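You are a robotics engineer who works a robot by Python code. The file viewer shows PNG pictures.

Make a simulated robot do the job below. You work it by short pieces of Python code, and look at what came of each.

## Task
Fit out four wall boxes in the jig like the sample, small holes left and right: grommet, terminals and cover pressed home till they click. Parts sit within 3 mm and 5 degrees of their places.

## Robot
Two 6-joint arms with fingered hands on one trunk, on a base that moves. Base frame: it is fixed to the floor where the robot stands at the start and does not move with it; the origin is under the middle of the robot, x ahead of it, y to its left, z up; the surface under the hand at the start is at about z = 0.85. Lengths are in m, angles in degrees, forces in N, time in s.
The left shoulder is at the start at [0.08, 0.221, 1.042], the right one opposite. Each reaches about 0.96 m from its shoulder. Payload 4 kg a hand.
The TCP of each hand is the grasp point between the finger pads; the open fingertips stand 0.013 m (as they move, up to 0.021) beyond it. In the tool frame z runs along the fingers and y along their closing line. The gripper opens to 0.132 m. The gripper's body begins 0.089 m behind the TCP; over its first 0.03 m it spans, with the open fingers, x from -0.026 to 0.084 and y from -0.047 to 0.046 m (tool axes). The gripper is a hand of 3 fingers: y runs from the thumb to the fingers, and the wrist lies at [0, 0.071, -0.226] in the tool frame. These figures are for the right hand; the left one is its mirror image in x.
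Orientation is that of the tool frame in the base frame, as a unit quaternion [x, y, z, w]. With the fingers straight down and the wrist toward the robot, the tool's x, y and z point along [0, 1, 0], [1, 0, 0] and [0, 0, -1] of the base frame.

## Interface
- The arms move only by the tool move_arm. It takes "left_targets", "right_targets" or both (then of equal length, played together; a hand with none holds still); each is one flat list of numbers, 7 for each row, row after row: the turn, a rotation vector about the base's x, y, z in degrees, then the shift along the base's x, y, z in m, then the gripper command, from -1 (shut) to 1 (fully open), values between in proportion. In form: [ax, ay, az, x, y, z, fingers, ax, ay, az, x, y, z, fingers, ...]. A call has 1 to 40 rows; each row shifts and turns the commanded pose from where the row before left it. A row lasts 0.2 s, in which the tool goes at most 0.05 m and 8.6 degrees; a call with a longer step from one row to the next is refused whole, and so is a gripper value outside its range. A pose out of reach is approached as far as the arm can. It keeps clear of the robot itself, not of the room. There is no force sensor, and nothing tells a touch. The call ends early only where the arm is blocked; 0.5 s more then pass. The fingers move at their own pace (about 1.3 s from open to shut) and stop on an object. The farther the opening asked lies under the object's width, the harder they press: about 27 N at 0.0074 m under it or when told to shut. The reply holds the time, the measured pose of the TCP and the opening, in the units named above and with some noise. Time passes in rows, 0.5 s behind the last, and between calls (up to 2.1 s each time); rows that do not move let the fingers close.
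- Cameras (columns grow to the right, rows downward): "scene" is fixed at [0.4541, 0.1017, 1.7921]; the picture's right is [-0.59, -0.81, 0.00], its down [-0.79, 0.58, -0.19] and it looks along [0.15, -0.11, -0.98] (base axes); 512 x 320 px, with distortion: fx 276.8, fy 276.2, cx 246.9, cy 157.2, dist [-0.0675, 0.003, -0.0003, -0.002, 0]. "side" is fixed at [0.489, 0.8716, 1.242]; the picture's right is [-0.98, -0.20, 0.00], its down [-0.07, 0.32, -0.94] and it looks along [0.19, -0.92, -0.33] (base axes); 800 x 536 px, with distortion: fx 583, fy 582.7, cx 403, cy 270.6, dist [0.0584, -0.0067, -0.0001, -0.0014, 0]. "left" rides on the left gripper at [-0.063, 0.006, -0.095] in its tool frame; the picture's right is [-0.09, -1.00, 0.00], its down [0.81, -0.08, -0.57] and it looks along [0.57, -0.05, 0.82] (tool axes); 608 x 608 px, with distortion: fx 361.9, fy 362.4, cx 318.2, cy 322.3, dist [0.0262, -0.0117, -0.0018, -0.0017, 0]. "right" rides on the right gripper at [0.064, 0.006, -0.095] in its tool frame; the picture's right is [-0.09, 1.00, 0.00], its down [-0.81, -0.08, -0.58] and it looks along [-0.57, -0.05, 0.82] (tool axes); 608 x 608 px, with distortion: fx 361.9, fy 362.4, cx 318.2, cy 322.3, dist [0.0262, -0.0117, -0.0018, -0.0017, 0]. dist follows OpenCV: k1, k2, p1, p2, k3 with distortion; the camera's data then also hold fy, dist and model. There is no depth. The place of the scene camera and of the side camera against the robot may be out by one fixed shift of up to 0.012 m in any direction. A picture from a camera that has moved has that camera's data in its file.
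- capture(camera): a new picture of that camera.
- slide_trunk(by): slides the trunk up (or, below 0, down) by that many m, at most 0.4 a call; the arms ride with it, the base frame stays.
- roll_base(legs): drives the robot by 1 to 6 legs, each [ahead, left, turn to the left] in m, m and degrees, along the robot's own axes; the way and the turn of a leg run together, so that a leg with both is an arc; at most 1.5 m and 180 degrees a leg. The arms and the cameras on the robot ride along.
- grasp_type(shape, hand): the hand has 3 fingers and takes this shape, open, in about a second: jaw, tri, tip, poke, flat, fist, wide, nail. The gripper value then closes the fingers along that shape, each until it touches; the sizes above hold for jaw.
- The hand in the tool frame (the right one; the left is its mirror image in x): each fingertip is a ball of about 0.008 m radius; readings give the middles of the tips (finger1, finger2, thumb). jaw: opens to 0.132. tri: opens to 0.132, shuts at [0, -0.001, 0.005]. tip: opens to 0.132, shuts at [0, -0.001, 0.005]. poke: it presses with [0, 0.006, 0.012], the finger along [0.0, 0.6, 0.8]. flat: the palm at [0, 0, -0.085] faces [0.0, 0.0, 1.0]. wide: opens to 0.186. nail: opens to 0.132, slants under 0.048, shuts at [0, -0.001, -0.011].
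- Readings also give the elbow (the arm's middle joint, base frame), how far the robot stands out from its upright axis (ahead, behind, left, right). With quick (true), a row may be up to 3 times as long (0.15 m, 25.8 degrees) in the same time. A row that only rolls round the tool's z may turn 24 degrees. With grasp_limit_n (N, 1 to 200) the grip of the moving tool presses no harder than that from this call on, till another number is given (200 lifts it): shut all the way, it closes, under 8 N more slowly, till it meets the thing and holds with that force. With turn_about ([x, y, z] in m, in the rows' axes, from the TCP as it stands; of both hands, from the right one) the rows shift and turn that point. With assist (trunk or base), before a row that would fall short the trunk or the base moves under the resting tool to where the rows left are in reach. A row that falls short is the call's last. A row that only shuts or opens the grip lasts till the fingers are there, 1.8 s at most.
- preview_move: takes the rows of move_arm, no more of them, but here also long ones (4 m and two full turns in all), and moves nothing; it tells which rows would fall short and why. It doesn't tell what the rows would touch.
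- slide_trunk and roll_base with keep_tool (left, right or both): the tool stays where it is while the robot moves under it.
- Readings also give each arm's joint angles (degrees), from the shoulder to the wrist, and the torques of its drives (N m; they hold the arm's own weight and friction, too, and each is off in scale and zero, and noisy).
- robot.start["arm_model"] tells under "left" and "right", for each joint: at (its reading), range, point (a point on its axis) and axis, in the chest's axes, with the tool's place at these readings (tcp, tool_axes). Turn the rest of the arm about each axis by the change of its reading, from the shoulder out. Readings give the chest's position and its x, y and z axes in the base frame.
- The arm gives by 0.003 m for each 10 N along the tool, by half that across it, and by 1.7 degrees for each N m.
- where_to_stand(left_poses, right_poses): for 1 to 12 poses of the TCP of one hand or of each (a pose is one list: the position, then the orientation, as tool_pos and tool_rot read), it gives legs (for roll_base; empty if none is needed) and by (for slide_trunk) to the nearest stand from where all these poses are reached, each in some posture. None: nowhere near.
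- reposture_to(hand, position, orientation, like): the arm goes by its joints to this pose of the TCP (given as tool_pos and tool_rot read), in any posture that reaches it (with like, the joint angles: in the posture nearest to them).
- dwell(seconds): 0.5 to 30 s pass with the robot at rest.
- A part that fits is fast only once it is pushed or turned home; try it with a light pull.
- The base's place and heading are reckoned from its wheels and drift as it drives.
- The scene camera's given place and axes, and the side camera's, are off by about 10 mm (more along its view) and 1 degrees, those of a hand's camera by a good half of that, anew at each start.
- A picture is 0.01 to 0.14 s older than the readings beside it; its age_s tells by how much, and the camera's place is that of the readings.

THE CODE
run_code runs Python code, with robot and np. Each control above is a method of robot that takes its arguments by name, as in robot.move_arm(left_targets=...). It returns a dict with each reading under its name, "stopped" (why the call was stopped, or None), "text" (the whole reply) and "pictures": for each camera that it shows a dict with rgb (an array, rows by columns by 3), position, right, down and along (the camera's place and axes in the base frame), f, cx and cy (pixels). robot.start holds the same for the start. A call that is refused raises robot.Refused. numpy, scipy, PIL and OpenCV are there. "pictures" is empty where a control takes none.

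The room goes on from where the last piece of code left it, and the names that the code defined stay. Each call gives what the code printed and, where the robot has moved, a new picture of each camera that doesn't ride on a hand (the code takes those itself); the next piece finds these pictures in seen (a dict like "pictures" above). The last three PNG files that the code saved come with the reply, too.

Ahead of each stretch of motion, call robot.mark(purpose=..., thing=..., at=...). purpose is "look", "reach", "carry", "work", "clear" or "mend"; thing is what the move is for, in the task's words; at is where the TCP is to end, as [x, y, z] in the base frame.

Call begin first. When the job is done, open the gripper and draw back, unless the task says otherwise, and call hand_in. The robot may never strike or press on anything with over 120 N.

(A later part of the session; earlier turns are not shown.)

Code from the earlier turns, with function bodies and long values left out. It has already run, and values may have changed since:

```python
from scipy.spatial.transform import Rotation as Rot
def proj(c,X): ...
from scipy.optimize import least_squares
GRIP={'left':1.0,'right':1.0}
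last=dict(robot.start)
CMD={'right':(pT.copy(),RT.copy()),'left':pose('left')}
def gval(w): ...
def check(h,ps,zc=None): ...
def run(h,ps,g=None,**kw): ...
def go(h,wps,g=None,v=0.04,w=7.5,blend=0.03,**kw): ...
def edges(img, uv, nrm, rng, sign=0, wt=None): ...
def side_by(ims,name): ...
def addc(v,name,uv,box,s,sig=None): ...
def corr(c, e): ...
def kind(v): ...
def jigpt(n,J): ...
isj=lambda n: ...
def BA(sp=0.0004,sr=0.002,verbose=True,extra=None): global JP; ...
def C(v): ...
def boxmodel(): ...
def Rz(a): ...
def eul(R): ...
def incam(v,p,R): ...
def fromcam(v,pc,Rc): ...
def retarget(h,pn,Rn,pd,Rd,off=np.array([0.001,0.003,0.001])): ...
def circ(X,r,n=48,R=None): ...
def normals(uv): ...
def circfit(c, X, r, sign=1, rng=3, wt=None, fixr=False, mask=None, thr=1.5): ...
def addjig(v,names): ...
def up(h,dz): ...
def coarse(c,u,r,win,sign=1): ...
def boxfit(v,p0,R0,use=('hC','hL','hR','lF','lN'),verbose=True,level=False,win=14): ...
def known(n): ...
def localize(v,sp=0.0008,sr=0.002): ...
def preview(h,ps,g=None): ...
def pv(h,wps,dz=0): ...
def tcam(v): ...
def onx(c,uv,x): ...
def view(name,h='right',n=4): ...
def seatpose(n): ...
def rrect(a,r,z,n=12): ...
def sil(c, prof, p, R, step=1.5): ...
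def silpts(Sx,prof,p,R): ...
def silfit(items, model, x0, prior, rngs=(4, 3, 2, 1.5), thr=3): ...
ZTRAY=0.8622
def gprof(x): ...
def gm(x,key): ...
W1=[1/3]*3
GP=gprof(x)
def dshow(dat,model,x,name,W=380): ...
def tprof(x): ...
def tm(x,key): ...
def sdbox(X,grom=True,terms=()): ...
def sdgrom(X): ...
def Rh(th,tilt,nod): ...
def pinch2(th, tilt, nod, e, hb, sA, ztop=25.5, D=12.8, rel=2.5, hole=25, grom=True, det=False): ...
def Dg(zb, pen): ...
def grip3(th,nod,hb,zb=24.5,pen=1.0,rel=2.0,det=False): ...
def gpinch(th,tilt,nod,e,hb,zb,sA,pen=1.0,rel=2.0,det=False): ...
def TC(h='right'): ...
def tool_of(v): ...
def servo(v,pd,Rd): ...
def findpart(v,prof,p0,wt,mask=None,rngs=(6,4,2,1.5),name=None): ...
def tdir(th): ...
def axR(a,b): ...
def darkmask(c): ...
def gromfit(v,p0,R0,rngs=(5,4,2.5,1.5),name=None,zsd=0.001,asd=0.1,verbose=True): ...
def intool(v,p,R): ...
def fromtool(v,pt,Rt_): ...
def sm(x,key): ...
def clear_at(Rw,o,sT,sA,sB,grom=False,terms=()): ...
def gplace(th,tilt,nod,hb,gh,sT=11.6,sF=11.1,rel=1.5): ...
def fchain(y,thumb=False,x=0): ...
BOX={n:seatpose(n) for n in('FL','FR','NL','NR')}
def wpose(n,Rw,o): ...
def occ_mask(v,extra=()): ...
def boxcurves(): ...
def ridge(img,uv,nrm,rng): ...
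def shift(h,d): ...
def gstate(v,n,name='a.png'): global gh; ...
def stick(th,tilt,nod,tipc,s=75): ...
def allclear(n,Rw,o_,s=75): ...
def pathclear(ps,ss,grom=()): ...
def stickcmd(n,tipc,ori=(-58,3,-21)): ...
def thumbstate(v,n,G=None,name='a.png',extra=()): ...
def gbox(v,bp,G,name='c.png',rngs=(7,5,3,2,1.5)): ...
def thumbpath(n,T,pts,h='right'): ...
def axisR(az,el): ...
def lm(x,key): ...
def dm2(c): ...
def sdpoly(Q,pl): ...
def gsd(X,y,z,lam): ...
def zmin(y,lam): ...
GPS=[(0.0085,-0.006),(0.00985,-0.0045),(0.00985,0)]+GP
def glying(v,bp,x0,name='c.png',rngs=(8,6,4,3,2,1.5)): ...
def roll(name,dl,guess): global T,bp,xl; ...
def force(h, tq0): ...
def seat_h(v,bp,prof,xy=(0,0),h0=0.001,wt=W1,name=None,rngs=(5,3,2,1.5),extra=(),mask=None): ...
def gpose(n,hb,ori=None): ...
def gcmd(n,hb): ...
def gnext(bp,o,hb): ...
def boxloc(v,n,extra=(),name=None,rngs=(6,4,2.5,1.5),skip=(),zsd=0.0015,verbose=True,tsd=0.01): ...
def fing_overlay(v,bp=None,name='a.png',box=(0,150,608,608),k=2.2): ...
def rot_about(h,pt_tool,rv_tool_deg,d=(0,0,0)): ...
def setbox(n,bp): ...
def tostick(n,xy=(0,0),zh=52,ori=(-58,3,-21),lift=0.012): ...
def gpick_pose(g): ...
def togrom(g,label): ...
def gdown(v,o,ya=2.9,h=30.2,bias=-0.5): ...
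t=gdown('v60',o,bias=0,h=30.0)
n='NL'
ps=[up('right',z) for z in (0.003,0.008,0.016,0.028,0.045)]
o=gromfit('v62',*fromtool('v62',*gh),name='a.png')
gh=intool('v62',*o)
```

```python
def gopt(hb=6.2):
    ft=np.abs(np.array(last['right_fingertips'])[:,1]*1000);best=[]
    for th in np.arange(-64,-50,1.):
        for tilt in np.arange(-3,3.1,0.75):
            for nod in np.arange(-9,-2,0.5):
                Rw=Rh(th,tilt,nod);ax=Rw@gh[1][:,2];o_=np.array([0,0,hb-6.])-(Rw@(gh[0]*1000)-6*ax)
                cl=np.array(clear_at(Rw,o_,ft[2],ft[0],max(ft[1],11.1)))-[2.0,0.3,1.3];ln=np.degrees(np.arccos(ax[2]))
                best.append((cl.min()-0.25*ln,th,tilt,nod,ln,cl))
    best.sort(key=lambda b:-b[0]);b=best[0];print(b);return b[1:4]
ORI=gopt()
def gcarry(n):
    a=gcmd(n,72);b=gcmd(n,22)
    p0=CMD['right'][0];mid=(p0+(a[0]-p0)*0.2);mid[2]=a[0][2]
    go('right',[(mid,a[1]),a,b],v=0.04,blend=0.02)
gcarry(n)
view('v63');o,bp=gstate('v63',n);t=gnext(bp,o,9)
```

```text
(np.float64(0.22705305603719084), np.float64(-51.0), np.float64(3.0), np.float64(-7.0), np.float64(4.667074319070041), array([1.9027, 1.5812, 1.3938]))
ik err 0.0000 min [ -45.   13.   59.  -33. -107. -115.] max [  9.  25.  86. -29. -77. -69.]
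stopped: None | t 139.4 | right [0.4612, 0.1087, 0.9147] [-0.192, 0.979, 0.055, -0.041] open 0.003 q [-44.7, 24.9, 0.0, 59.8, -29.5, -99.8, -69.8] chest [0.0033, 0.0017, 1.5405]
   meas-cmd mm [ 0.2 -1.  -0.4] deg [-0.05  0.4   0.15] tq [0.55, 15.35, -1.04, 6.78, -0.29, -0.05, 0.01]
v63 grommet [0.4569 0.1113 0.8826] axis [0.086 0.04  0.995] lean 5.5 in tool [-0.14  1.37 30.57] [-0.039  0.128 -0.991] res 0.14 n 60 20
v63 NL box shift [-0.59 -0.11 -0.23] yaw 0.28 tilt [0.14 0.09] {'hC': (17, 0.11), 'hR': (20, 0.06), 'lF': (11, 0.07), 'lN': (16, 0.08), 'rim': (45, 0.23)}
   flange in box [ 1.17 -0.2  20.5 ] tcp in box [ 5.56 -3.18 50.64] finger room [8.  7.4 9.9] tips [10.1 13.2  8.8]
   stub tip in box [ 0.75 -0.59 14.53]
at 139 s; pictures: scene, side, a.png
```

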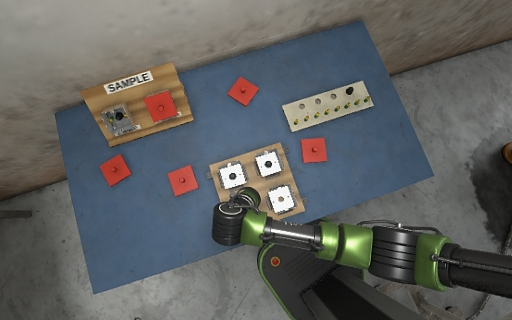

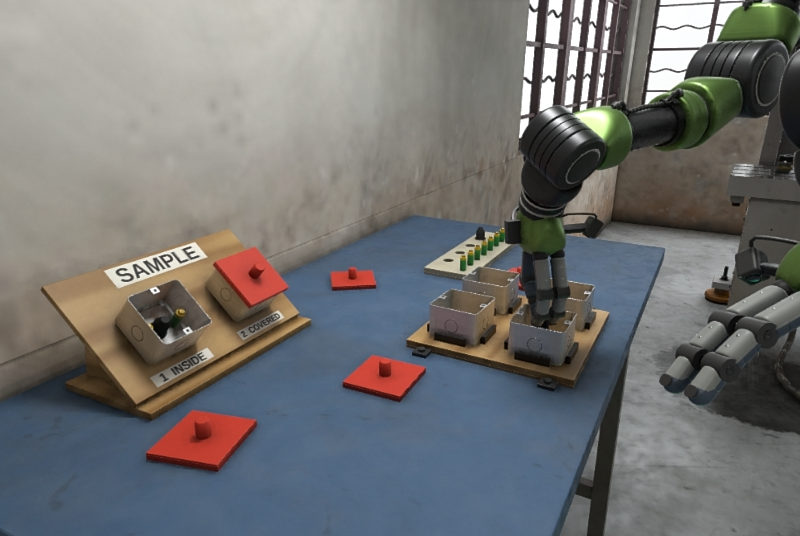

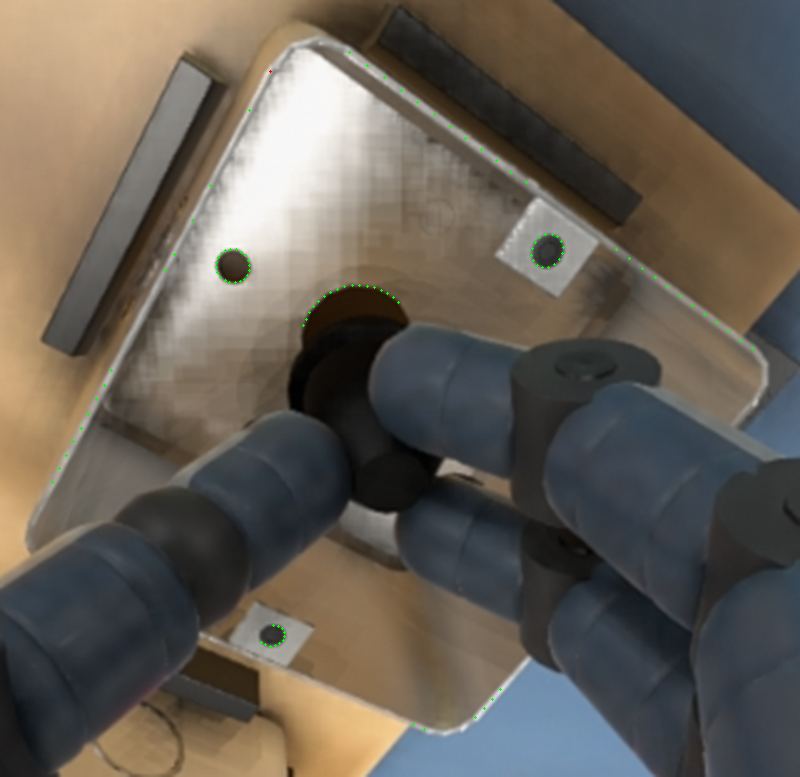

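```python
def gopt(hb=6.4,wl=0.55):
    ft=np.abs(np.array(last['right_fingertips'])[:,1]*1000);best=[]
    for th in np.arange(-64,-50,1.):
        for tilt in np.arange(-3,3.1,0.5):
            for nod in np.arange(-9,-2,0.5):
                Rw=Rh(th,tilt,nod);ax=Rw@gh[1][:,2];o_=np.array([0,0,hb-6.])-(Rw@(gh[0]*1000)-6*ax)
                cl=np.array(clear_at(Rw,o_,ft[2],ft[0],max(ft[1],11.1)))-[2.0,0.3,1.3];ln=np.degrees(np.arccos(ax[2]))
                best.append((cl.min()-wl*max(ln,1.5),th,tilt,nod,ln,cl))
    best.sort(key=lambda b:-b[0]);b=best[0];print(np.round(b[:5],1),b[5].round(1));return b[1:4]
ORI=gopt()
def gservo(v,bp,hb):
    Rw,o_,ln,cl=gplace(*ORI,hb,gh);return servo(v,bp[0]+bp[1]@o_/1000,Rz(np.degrees(np.arctan2(bp[1][1,0],bp[1][0,0])))@Rw)
t=gservo('v63',bp,9.5)
go('right',[t],v=0.006,w=2)
view('v64');o,bp=gstate('v64',n);t=gnext(bp,o,6.2)
```

```text
[ -1.  -60.    0.5  -5.    3.6] [1.  1.1 1. ]
ik err 0.0000 min [ -46.   25.   57.  -29. -102.  -68.] max [ -45.   25.   59.  -29. -100.  -58.]
stopped: None | t 141.6 | right [0.4583, 0.1078, 0.9015] [-0.117, 0.992, 0.043, -0.01] open 0.0016 q [-45.8, 25.1, 0.0, 57.2, -29.3, -101.5, -59.0] chest [0.0033, 0.0019, 1.5405]
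   meas-cmd mm [ 0.5 -3.  -2.8] deg [0.09 0.34 0.15] tq [0.58, 13.52, -1.34, 6.04, -0.3, -0.19, -0.03]
v64 grommet [0.4563 0.112  0.8714] axis [ 0.057 -0.009  0.998] lean 3.3 in tool [ 0.2   2.16 30.83] [-0.043  0.066 -0.997] res 0.12 n 73 30
v64 NL box shift [-0.35 -0.41  0.46] yaw 0.03 tilt [0.15 0.19] {'hR': (20, 0.1), 'lF': (16, 0.09), 'lN': (16, 0.1), 'rim': (41, 0.02)}
   flange in box [0.09 0.52 8.58] tcp in box [ 2.87 -3.39 39.11] finger room [3.5 1.7 4.4] tips [11.1 11.9  9.6]
   stub tip in box [-0.23  0.46  2.59]
at 142 s; pictures: scene, side, a.png
```

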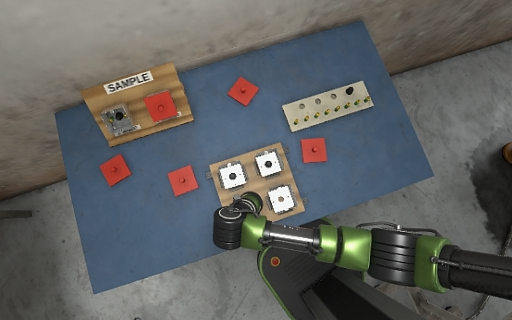

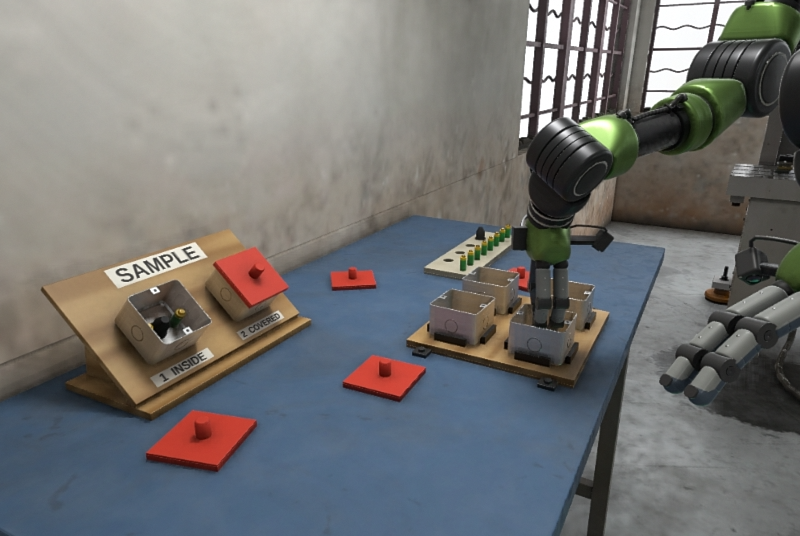

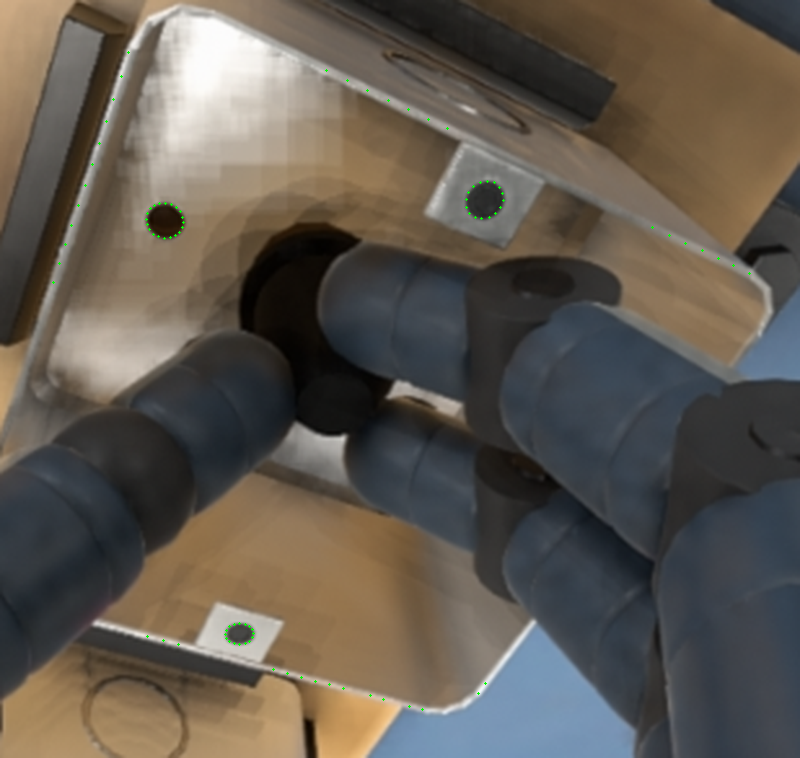

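```python
t=gnext(bp,o,6.2)
run('right',[t])
view('v65');o,bp=gstate('v65',n);tip=bp[1].T@(o[0]-0.006*o[1][:,2]-bp[0])*1000;print(tip)
def grelease():
    robot.mark(purpose='clear',thing='grommet',at=list(map(float,CMD['right'][0]+[0,0,0.018])))
    ps=[up('right',z) for z in (0.0003,0.002,0.006,0.012,0.018)]
    run('right',ps,[gval(0.010)]*3+[gval(0.012),gval(0.016)])
if np.hypot(*tip[:2])<0.7 and tip[2]<1.2:
    grelease();view('v66')
    o=gromfit('v66',BOX[n][0]+[0,0,0.003],np.eye(3),name='b.png',zsd=0.003)
    bp=boxloc('v66',n,[(GP,*o)],'a.png');seat_h('v66',bp,GPS,h0=0.0025)
```

```text
stub tip in box [-0.23  0.46  2.59]
stopped: None | t 142.1 | right [0.4595, 0.1083, 0.9017] [-0.118, 0.992, 0.042, -0.01] open 0.0015 q [-45.8, 25.1, 0.0, 57.0, -29.4, -101.3, -58.9] chest [0.0029, 0.002, 1.5406]
   meas-cmd mm [ 1.6 -2.  -0.2] deg [-0.02  0.32  0.26] tq [0.48, 12.87, -1.03, 3.62, -0.25, -0.13, 0.06]
v65 grommet [0.4559 0.1119 0.8704] axis [0.052 0.001 0.999] lean 3.0 in tool [ 0.12  2.08 30.94] [-0.042  0.076 -0.996] res 0.13 n 78 27
v65 NL box shift [-0.62 -0.63  0.54] yaw -0.63 tilt [0.12 0.11] {'hR': (20, 0.08), 'lF': (16, 0.14), 'lN': (16, 0.1), 'rim': (45, 0.01)}
   flange in box [-0.02  0.57  7.48] tcp in box [ 2.69 -3.28 38.13] finger room [3.7 1.4 3.9] tips [11.1 11.9  8.9]
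[-0.3016  0.4604  1.4872]
at 142 s; pictures: scene, side, a.png
```

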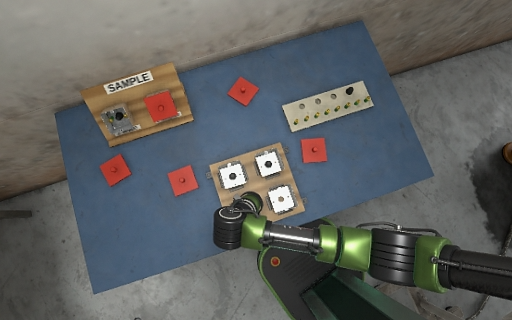

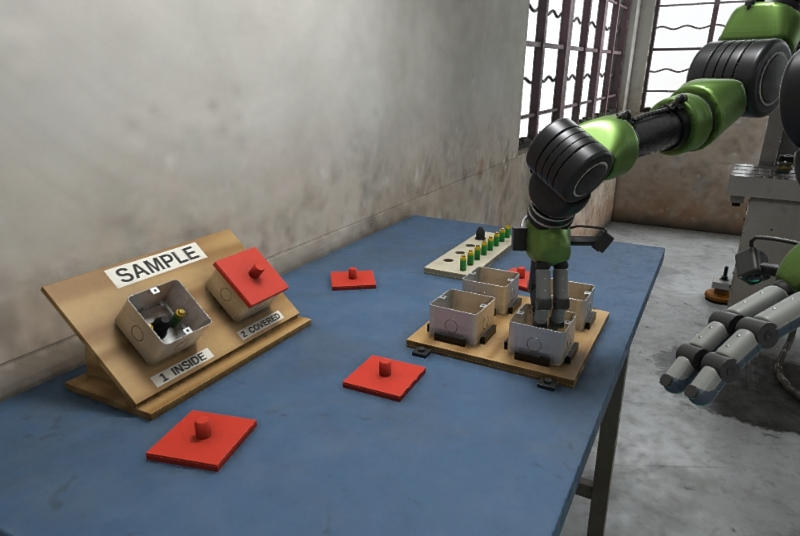

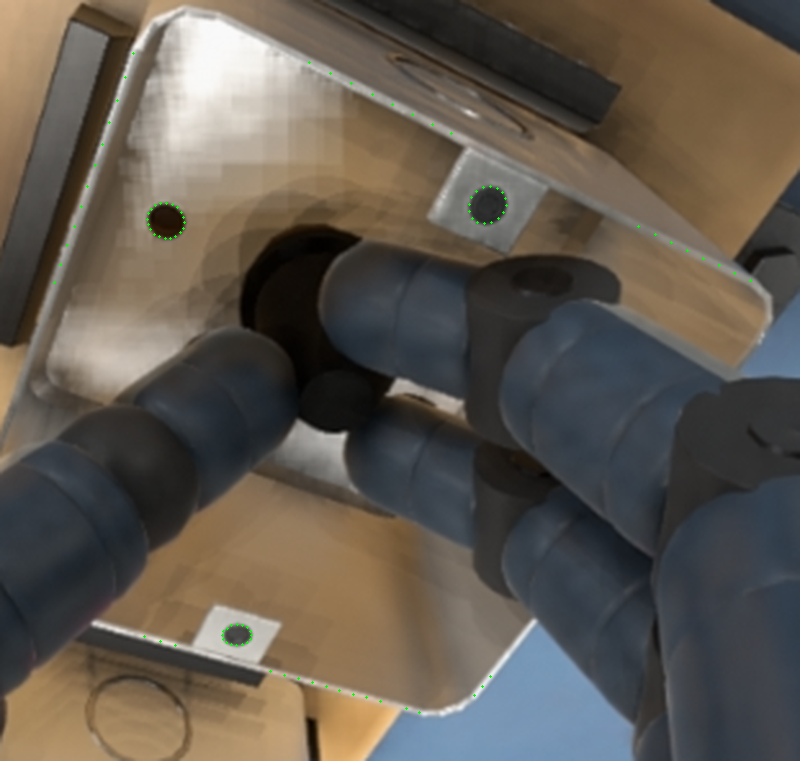

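```python
def rot_world(h,P,rv_deg,d=(0,0,0),v=None):
    # turn the commanded pose about the seen point P
    p,R=CMD[h];tp=tool_of(v)[0];Q=Rot.from_rotvec(np.radians(rv_deg)).as_matrix();Pc=P+(p-tp)
    return (Pc+Q@(p-Pc)+np.asarray(d),Q@R)
tq0=np.array(last['right_joint torques'])
t=rot_world('right',bp[0]+[0,0,0.049],bp[1]@np.array([-0.6,-0.5,0]),(0,0,-0.002),'v65')
run('right',[t]);print(force('right',tq0))
view('v66');o,bp=gstate('v66',n);tip=bp[1].T@(o[0]-0.006*o[1][:,2]-bp[0])*1000;print(tip)
```

```text
stopped: None | t 142.8 | right [0.4599, 0.1089, 0.9013] [-0.117, 0.992, 0.035, -0.005] open 0.0011 q [-46.2, 25.4, 0.0, 56.2, -30.3, -101.3, -58.1] chest [0.0025, 0.0008, 1.5409]
   meas-cmd mm [ 2.  -1.2  1.4] deg [-0.03 -0.03  0.13] tq [-1.1, 10.92, -1.17, 3.91, 0.17, 0.01, -0.03]
[ 2.7161 -1.3857  1.5064]
v66 grommet [0.4565 0.1109 0.8694] axis [0.05  0.026 0.998] lean 3.2 in tool [ 0.6   2.12 30.66] [-0.053  0.082 -0.995] res 0.17 n 86 24
v66 NL box shift [-0.25 -0.81  0.23] yaw -0.63 tilt [0.02 0.18] {'hR': (20, 0.11), 'lF': (16, 0.16), 'lN': (16, 0.09), 'rim': (45, 0.01)}
   flange in box [ 0.42 -0.19  6.8 ] tcp in box [ 3.04 -3.49 37.25] finger room [3.5 1.4 3.5] tips [11.1 11.9  8.9]
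[ 0.201  -0.4295  0.809 ]
at 143 s; pictures: scene, side, a.png
```

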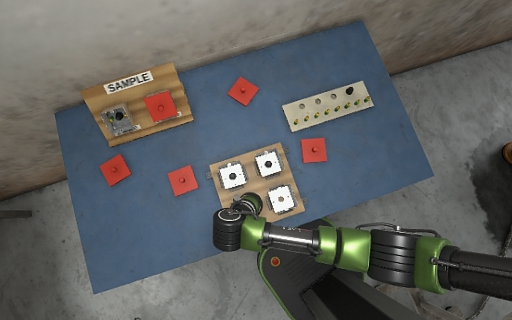

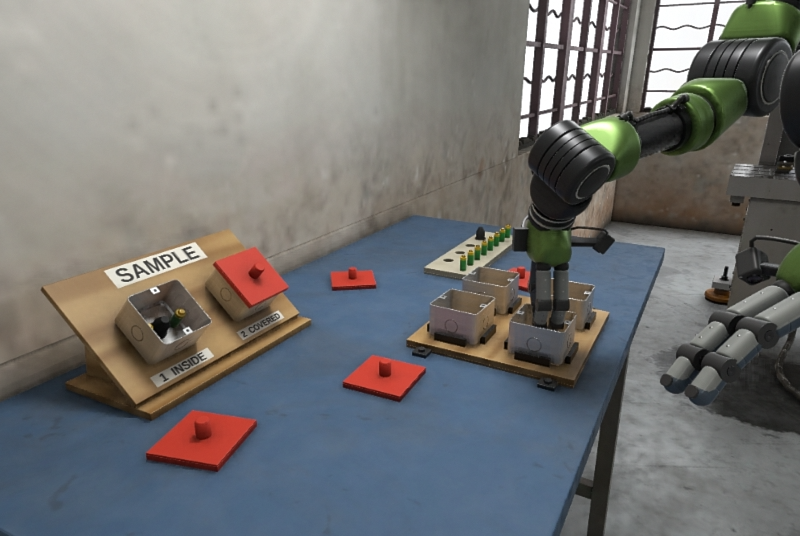

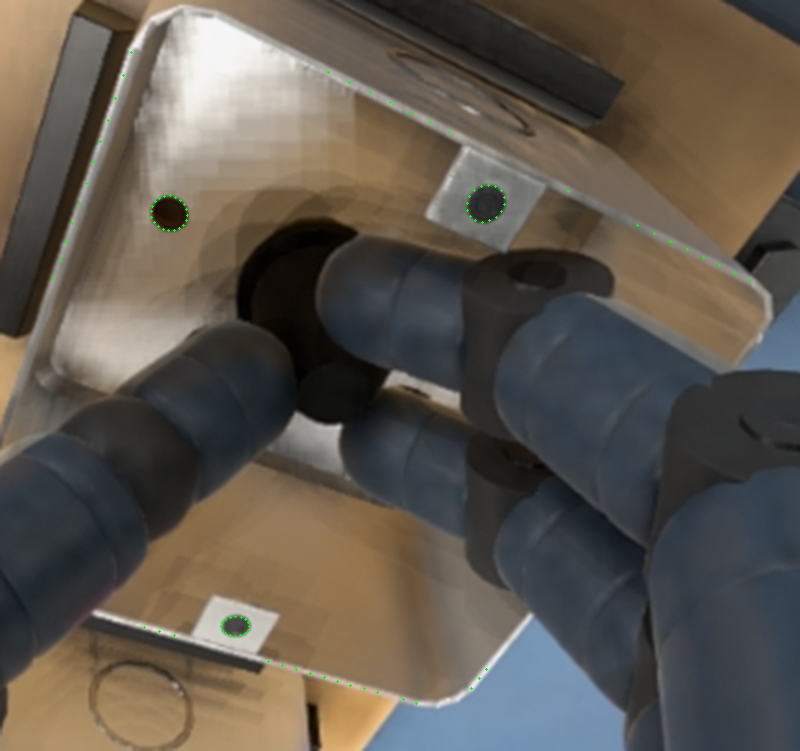

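```python
robot.mark(purpose='clear',thing='third grommet',at=list(map(float,CMD['right'][0]+[0,0,0.02])))
ps=[up('right',z) for z in (0.0018,0.0025,0.004,0.008,0.014,0.02)]
run('right',ps,[-1]+[gval(0.009)]*3+[gval(0.012),gval(0.016)])
view('v67')
o=gromfit('v67',BOX[n][0]+[0,0,0.003],np.eye(3),name='b.png',zsd=0.003)
bp=boxloc('v67',n,[(GP,*o)],'a.png');seat_h('v67',bp,GPS,h0=0.0025)
```

```text
stopped: None | t 145.4 | right [0.4592, 0.1071, 0.9184] [-0.116, 0.993, 0.036, -0.005] open 0.018 q [-46.2, 24.3, 0.0, 61.0, -30.5, -104.5, -59.9] chest [0.0021, 0.0011, 1.5407]
   meas-cmd mm [ 1.3 -3.  -1.5] deg [ 0.08 -0.02  0.  ] tq [0.25, 15.24, -0.8, 6.13, -0.38, -0.27, -0.06]
v67 grommet [0.457  0.1099 0.8646] axis [0.003 0.002 1.   ] lean 0.2 in tool [-0.8   1.29 53.25] [-0.002  0.072 -0.997] res 0.07 n 143 22
v67 NL box shift [ 0.1  -2.11  1.25] yaw -1.09 tilt [0.07 0.19] {'hR': (20, 0.16), 'lF': (16, 0.12), 'lN': (16, 0.07), 'rim': (42, 0.03)}
   v67 seat height 2.33 mm side -0.06 res 0.13 n 177
at 145 s; pictures: scene, side, b.png, a.png
```

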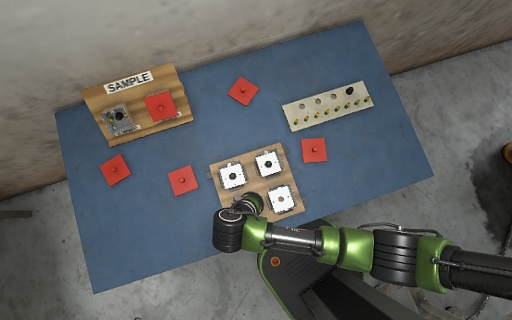

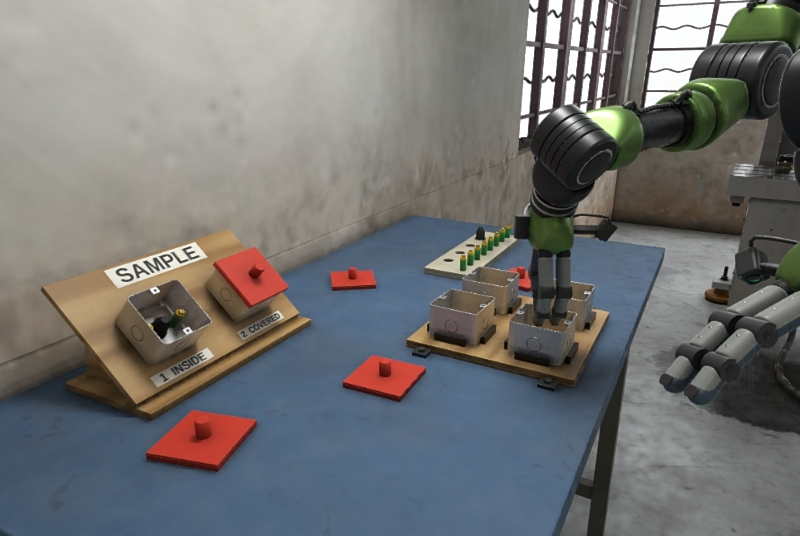

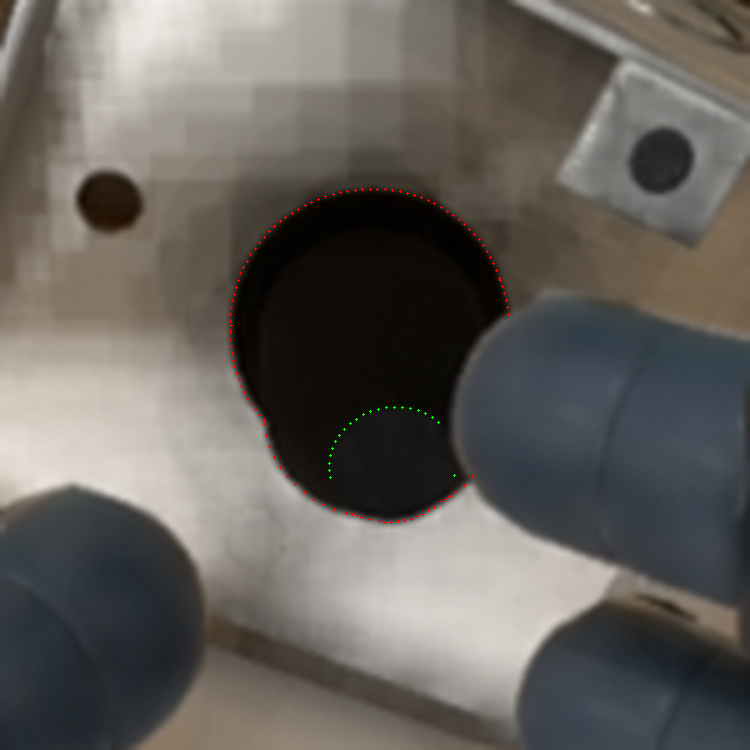

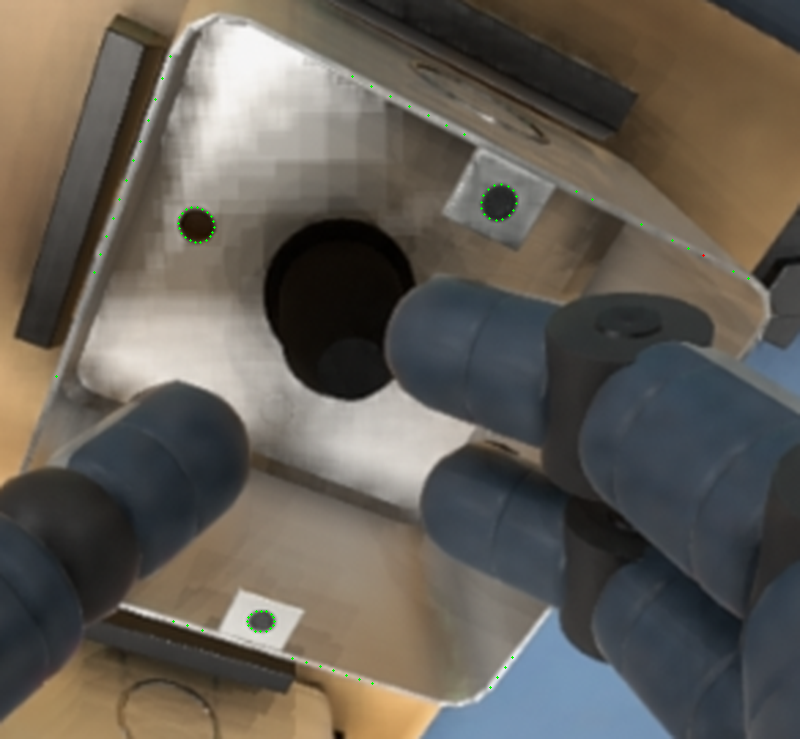

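```python
setbox(n,bp)
def gpress(n,label,vs):
    ps,gs,cl=tostick(n);assert cl.min()>5,cl
    ps=ps+[stickcmd(n,(0,0,44))];gs=gs+[1];assert check('right',ps+[stickcmd(n,(0,0,24))])<1e-3
    robot.mark(purpose='reach',thing=label,at=list(map(float,ps[-1][0])))
    run('right',ps,gs,grasp_limit_n=200);tq0=np.array(last['right_joint torques'])
    view(vs[0]);bp,T=thumbstate(vs[0],n,(np.array([0,0,2.7]),np.eye(3)),name=None)
    assert np.hypot(T[0],T[1])<3 and abs(T[2]-44)<3
    ps=thumbpath(n,T,[(0,0,z) for z in (38,34,30,27,24.5)])
    robot.mark(purpose='work',thing=label,at=list(map(float,ps[-1][0])))
    run('right',ps);print('force',force('right',tq0))
    view(vs[1]);bp,T2=thumbstate(vs[1],n,(np.array([0,0,1.5]),np.eye(3)),name=None);h=seat_h(vs[1],bp,GPS,h0=0.0015)
    ps=[up('right',z) for z in (0.008,0.02,0.03)]
    robot.mark(purpose='clear',thing=label,at=list(map(float,ps[-1][0])))
    run('right',ps)
    view(vs[2]);bp,T2=thumbstate(vs[2],n,(np.array([0,0,1.5]),np.eye(3)));seat_h(vs[2],bp,GPS,h0=0.0015);setbox(n,bp)
gpress(n,'third grommet',('v68','v69','v70'))
```

```text
ik err 0.0000 min [ -46.   25.   57.  -30. -107.  -61.] max [-46.  27.  67. -15. -97. -59.]
stopped: None | t 147.9 | right [0.4431, 0.1771, 0.9356] [-0.117, 0.976, 0.177, -0.051] open 0.132 q [-45.5, 26.2, 0.0, 62.0, -14.8, -100.6, -60.4] chest [0.0023, 0.0014, 1.5407]
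   meas-cmd mm [ 1.3 -1.6 -2.4] deg [-0.11  0.32  0.13] tq [0.06, 15.78, -1.26, 6.2, 0.0, 0.0, 0.01]
v68 NL box shift [-0.35  1.41 -0.44] yaw 0.01 tilt [-0.1   0.03] {'hL': (20, 0.11), 'hR': (20, 0.11), 'lN': (16, 0.05), 'rim': (22, 0.29)}
   thumb ball in box [ 1.54 -1.73 42.35] [0.0, -0.0758, 0.0046]
stopped: None | t 149.4 | right [0.4429, 0.1798, 0.9264] [-0.114, 0.979, 0.161, -0.047] open 0.131 q [-46.3, 27.7, 0.0, 57.7, -16.0, -99.1, -58.8] chest [0.0005, 0.0006, 1.5405]
   meas-cmd mm [ 2.  -1.   6.2] deg [-1.92 -0.3  -0.24] tq [0.18, 9.21, -1.78, 1.19, 0.26, 0.84, 0.07]
force [-2.3181 -2.7444 16.7858]
v69 NL box shift [0.28 0.8  0.6 ] yaw 0.10 tilt [-0.11  0.06] {'hL': (20, 0.11), 'hR': (20, 0.12), 'lN': (14, 0.06), 'rim': (22, 0.25)}
   thumb ball in box [ 0.71 -0.7  34.27] [0.0, -0.0758, 0.0046]
   v69 seat height 1.27 mm side -0.02 res 0.21 n 145
stopped: None | t 150.8 | right [0.4424, 0.1786, 0.9475] [-0.117, 0.976, 0.177, -0.051] open 0.1318 q [-45.8, 25.9, 0.0, 64.5, -14.8, -102.8, -60.7] chest [0.0028, 0.0008, 1.5416]
   meas-cmd mm [ 1.5 -2.2 -2.7] deg [-0.11  0.32  0.13] tq [0.39, 15.21, -1.02, 6.56, -0.06, -0.23, -0.05]
v70 NL box shift [-0.22  1.36  0.76] yaw 0.07 tilt [-0.07  0.24] {'hL': (20, 0.23), 'hR': (20, 0.15), 'lN': (16, 0.09), 'rim': (26, 0.25)}
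   thumb ball in box [-0.61 -0.34 54.2 ] [0.0, -0.076, 0.006]
   v70 seat height 1.34 mm side -0.02 res 0.22 n 177
at 151 s; pictures: scene, side, a.png
```

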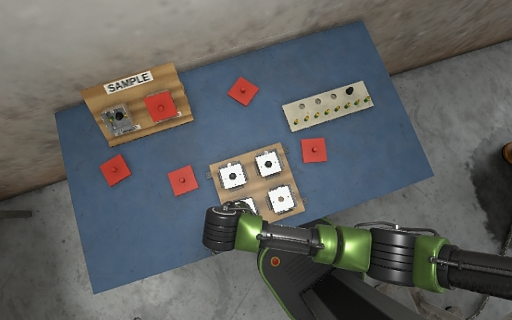

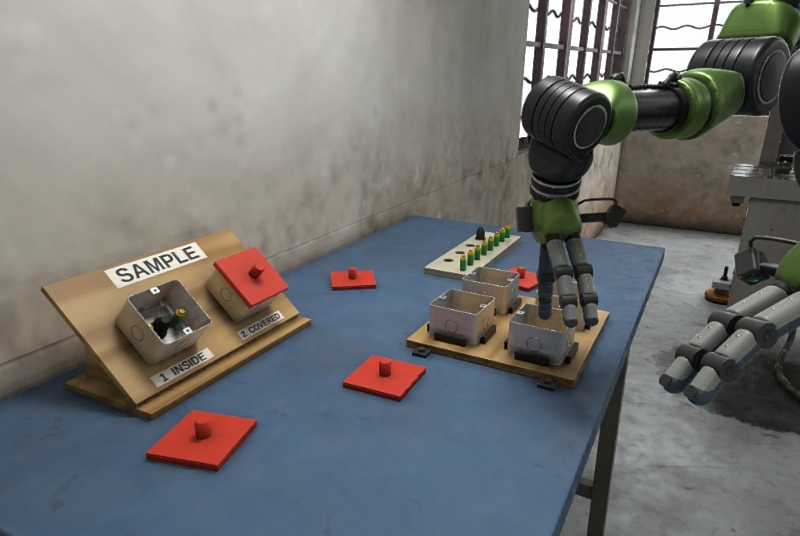

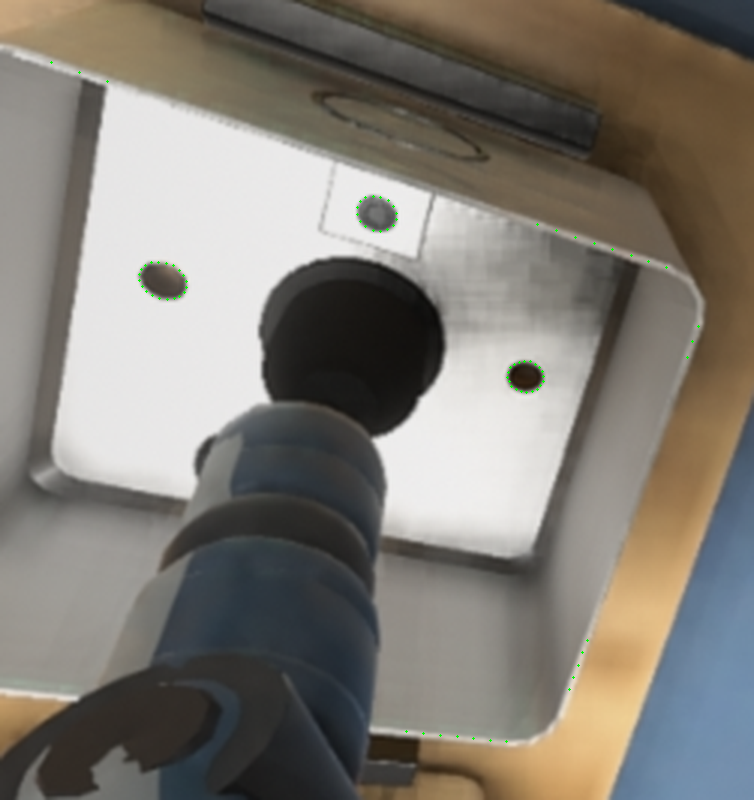

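```python
g4=findpart('v59',GP,np.array([0.5815,-0.4305,ZTRAY]),W1,darkmask(C('v59')),rngs=(12,8,5,3,1.5))
togrom(g4,'fourth grommet')
view('v71');o=gromfit('v71',g4,np.eye(3),zsd=0.002,asd=0.01,rngs=(8,5,4,2.5,1.5))
t=gdown('v71',o,ya=2.0,h=29.4,bias=-0.1)
go('right',[t],v=0.008)
view('v72');o=gromfit('v72',o[0],np.eye(3),zsd=0.002,asd=0.01,name='a.png');gdown('v72',o,ya=2.0,h=29.8,bias=0)
```

```text
v59 part [ 0.5826 -0.4303  0.8622] shift [1.14 0.21] res 0.22 n 234
ik err 0.0000 min [ -44.   10.   63.  -32. -108. -116.] max [ 18.  24.  89. -15. -67. -63.]
stopped: None | t 155.2 | right [0.5857, -0.432, 0.9094] [-0.14, 0.989, 0.034, -0.004] open 0.0251 q [17.9, 22.1, 0.0, 62.9, -32.0, -66.5, -115.9] chest [0.0033, 0.0001, 1.5405]
   meas-cmd mm [ 1.7 -1.1 -2.4] deg [-0.05 -0.11 -0.14] tq [-0.58, 15.14, -1.0, 6.36, -0.36, 0.16, -0.03]
v71 grommet [ 0.5831 -0.4297  0.8631] axis [ 0.002 -0.001  1.   ] lean 0.1 in tool [ 1.76  1.12 46.35] [-0.002  0.069 -0.998] res 0.07 n 223 10
move [ -2.37   1.53 -16.75]
ik err 0.0000 min [  18.   22.   60.  -33.  -66. -116.] max [  18.   22.   63.  -32.  -64. -114.]
stopped: None | t 156.4 | right [0.5832, -0.4309, 0.8938] [-0.14, 0.989, 0.035, -0.005] open 0.0251 q [17.8, 22.2, 0.0, 60.1, -32.7, -64.2, -114.2] chest [0.0034, 0.0, 1.5405]
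   meas-cmd mm [ 1.6 -1.6 -1.3] deg [ 0.05  0.02 -0.14] tq [-0.77, 15.39, -1.68, 5.98, -0.46, 0.33, 0.09]
v72 grommet [ 0.582  -0.4299  0.8623] axis [-0.002 -0.     1.   ] lean 0.1 in tool [-0.13 -0.42 30.11] [ 0.002  0.07  -0.998] res 0.09 n 219 7
move [ 0.31 -0.57 -0.27]
at 156 s; pictures: scene, side, a.png
```

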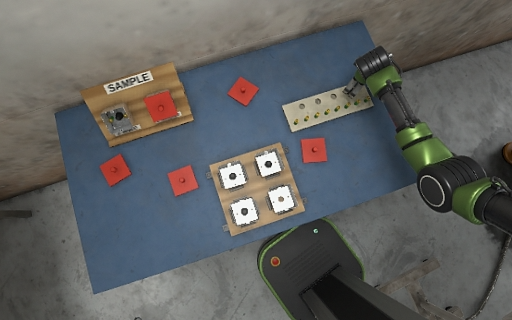

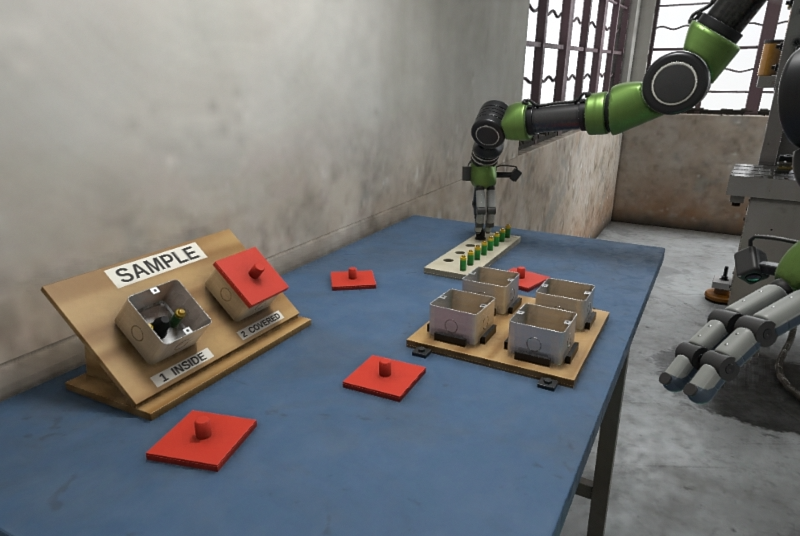

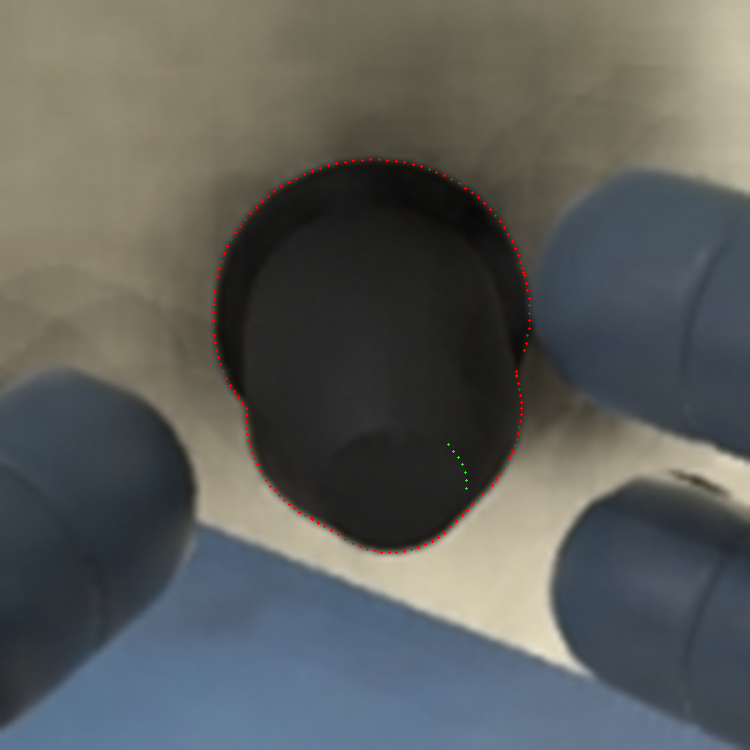

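```python
r=run('right',[CMD['right']],-1,grasp_limit_n=5)
print(last['right_fingertips'])
view('v73');o=gromfit('v73',o[0],np.eye(3));gh=intool('v73',*o)
assert o[1][2,2]>0.995 and last['right_opening']>0.002
n='NR'
robot.mark(purpose='carry',thing='fourth grommet',at=list(map(float,BOX[n][0]+[0,0,0.036])))
r=run('right',[up('right',z) for z in (0.003,0.008,0.016,0.028,0.045)])
print(last['right_fingertips'])
view('v74');o=gromfit('v74',*fromtool('v74',*gh),name='a.png');gh=intool('v74',*o)
ORI=gopt()
```

```text
stopped: None | t 158.0 | right [0.5831, -0.43, 0.8953] [-0.14, 0.989, 0.034, -0.004] open 0.0041 q [17.8, 22.2, 0.0, 60.2, -32.7, -64.3, -114.3] chest [0.0031, 0.0002, 1.5405]
   meas-cmd mm [ 1.5 -0.7  0.2] deg [-0.05 -0.11 -0.14] tq [0.08, 13.78, -1.68, 5.84, -0.28, 0.25, 0.02]
[[0.0119, 0.0086, 0.0048], [-0.0128, 0.0091, 0.0059], [-0.0002, -0.0123, 0.0036]]
v73 grommet [ 0.5819 -0.4299  0.8628] axis [0.01  0.028 1.   ] lean 1.7 in tool [ 0.35 -0.87 31.02] [-0.018  0.094 -0.995] res 0.07 n 89 13
stopped: None | t 159.6 | right [0.5834, -0.4299, 0.9371] [-0.14, 0.989, 0.034, -0.004] open 0.0045 q [17.8, 20.7, 0.0, 69.9, -30.9, -71.2, -118.9] chest [0.0032, 0.0001, 1.5405]
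   meas-cmd mm [ 1.8 -0.6 -3. ] deg [-0.05 -0.11 -0.14] tq [-0.35, 15.1, -1.22, 7.23, -0.21, 0.14, 0.01]
[[0.0124, 0.0078, 0.0046], [-0.0111, 0.0076, 0.0046], [-0.001, -0.0104, 0.0028]]
v74 grommet [ 0.5792 -0.4312  0.9085] axis [ 0.021 -0.017  1.   ] lean 1.5 in tool [ 2.69 -0.17 29.08] [-0.015  0.048 -0.999] res 0.42 n 31 2
[ -0.5 -56.   -1.5  -5.    2.3] [1.  0.8 0.8]
at 160 s; pictures: scene, side, a.png
```

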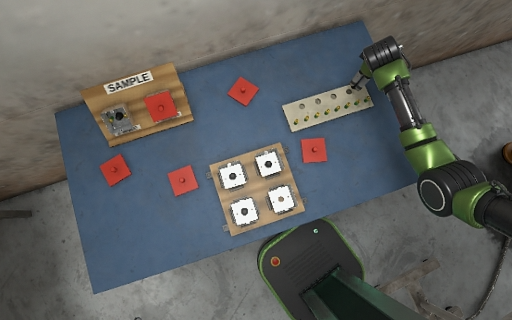

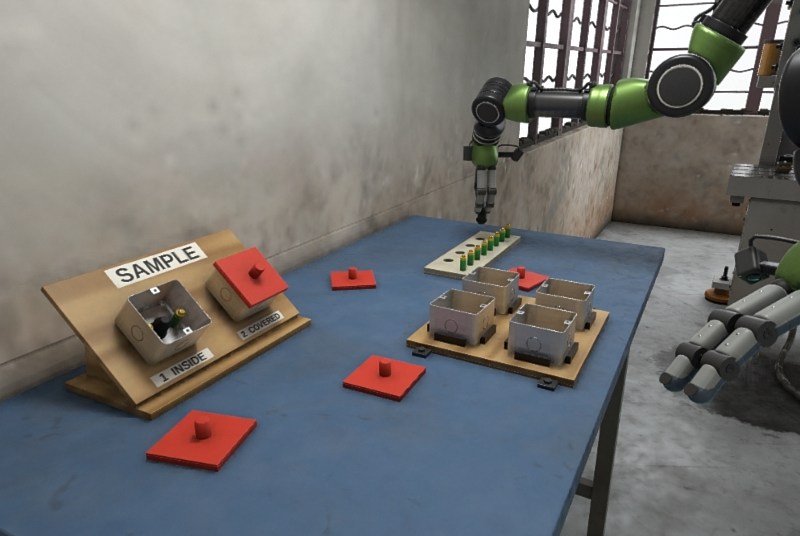

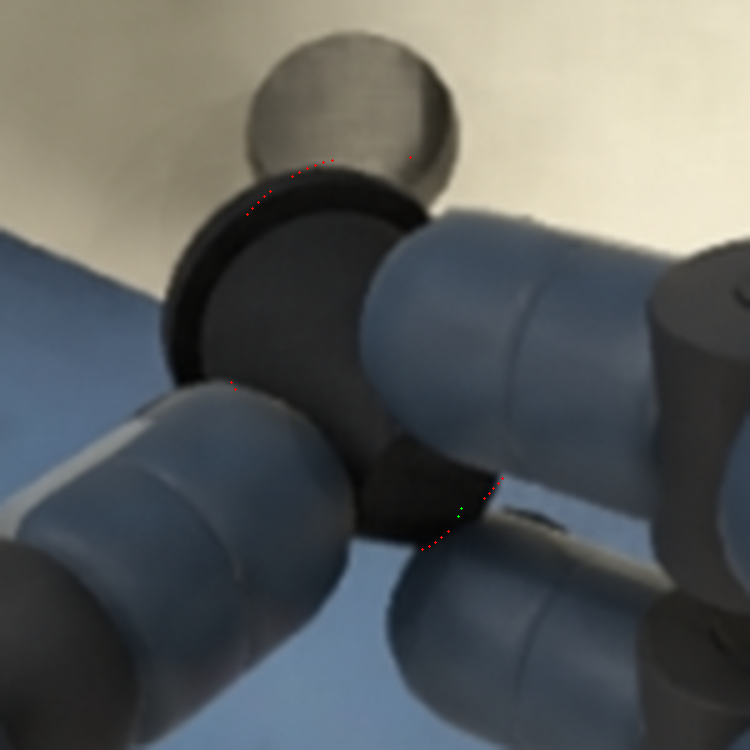

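```python
def Rax(ax):
    ax=np.asarray(ax,float);ax/=np.linalg.norm(ax);x=np.cross([0,1,0],ax);x/=np.linalg.norm(x);return np.c_[x,np.cross(ax,x),ax]
for ay in (0.18,0.26):
    o=gromfit('v74',*fromtool('v74',np.array([0.3,2.5-ay*27,31.5])/1000,Rax([0,ay,-1])),name='a.png',rngs=(8,6,4,2.5,1.5),asd=0.2)
```

```text
v74 grommet [ 0.5822 -0.4356  0.9057] axis [-0.058  0.257  0.965] lean 15.3 in tool [ 1.01 -5.34 31.54] [-0.016  0.33  -0.944] res 0.15 n 84 8
v74 grommet [ 0.5822 -0.4356  0.9054] axis [-0.053  0.259  0.964] lean 15.4 in tool [ 0.93 -5.38 31.81] [-0.021  0.331 -0.943] res 0.15 n 86 8
at 160 s; pictures: a.png
```

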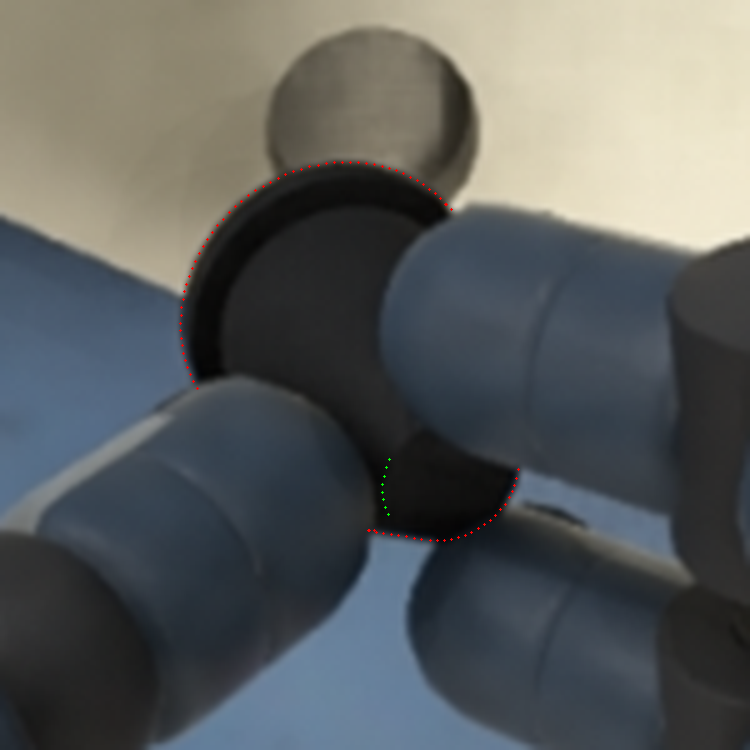

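```python
gh=intool('v74',*o)
def trayhole(v,p0,r0=0.0105,extra=()):
    c=C(v);M=occ_mask(v,extra);x=np.r_[p0[:2],r0];t=np.linspace(0,2*np.pi,72,endpoint=False);D=np.c_[np.cos(t),np.sin(t),0*t]
    P=lambda y:np.r_[y[:2],ZTRAY]+D*y[2]
    for rng in (8,4,2):
        uv=proj(c,P(x));nn=normals(uv);E,s=edges(c['rgb'],uv,nn,rng,1);iu=uv.round().astype(int);ok=(s>3)&(M[iu[:,1],iu[:,0]]==0)
        rr=least_squares(lambda y:np.r_[np.sum((proj(c,P(y))-E)*nn,1)[ok],(y[2]-r0)/0.001*0.3],x,loss='cauchy',f_scale=0.4,x_scale=1e-3);x=rr.x
    print('hole',x,ok.sum(),np.median(np.abs(rr.fun)));return np.r_[x[:2],ZTRAY],x[2]
H4,rh=trayhole('v74',np.array([0.582,-0.43]),extra=[(GP,*o)])
def upright_cmd(v,o,tipw):
    tp,tR=tool_of(v);ax=o[1][:,2];rv=np.cross(ax,[0,0,1]);rv=rv/np.linalg.norm(rv)*np.degrees(np.arccos(ax[2]));tip=o[0]-0.006*ax
    return rot_world('right',tip,rv,tipw-tip,v)
t=upright_cmd('v74',o,H4+[0,0,0.004])
robot.mark(purpose='mend',thing='fourth grommet',at=list(map(float,t[0])))
go('right',[t],v=0.009,w=3.5)
view('v75');o=gromfit('v75',*fromtool('v75',*gh),name='a.png',rngs=(8,6,4,2.5,1.5),asd=0.2);gh=intool('v75',*o);print(last['right_fingertips'],(o[0]-0.006*o[1][:,2]-H4)*1000)
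```

```text
hole [ 0.5822 -0.4304  0.0107] 41 0.04944522653448335
ik err 0.0000 min [  19.   21.   53.  -29.  -71. -125.] max [  24.   29.   69.  -16.  -68. -120.]
stopped: None | t 161.4 | right [0.5841, -0.4337, 0.9043] [-0.139, 0.976, 0.169, -0.013] open 0.0 q [23.9, 29.0, 0.0, 52.4, -16.1, -67.6, -125.4] chest [0.0033, -0.0002, 1.5405]
   meas-cmd mm [ 0.8 -1.1 -2.3] deg [ 0.16  0.05 -0.08] tq [0.25, 17.01, -0.74, 6.27, -0.11, 0.23, 0.1]
v75 grommet [ 0.5744 -0.4333  0.8746] axis [0.212 0.24  0.947] lean 18.7 in tool [ 9.13 -5.58 29.09] [-0.29   0.475 -0.831] res 0.06 n 30 5
[[0.0119, 0.0045, 0.0045], [-0.0115, 0.0028, 0.0048], [-0.0007, -0.004, 0.0026]] [-9.1379 -4.4188  6.6668]
at 161 s; pictures: scene, side, a.png
```

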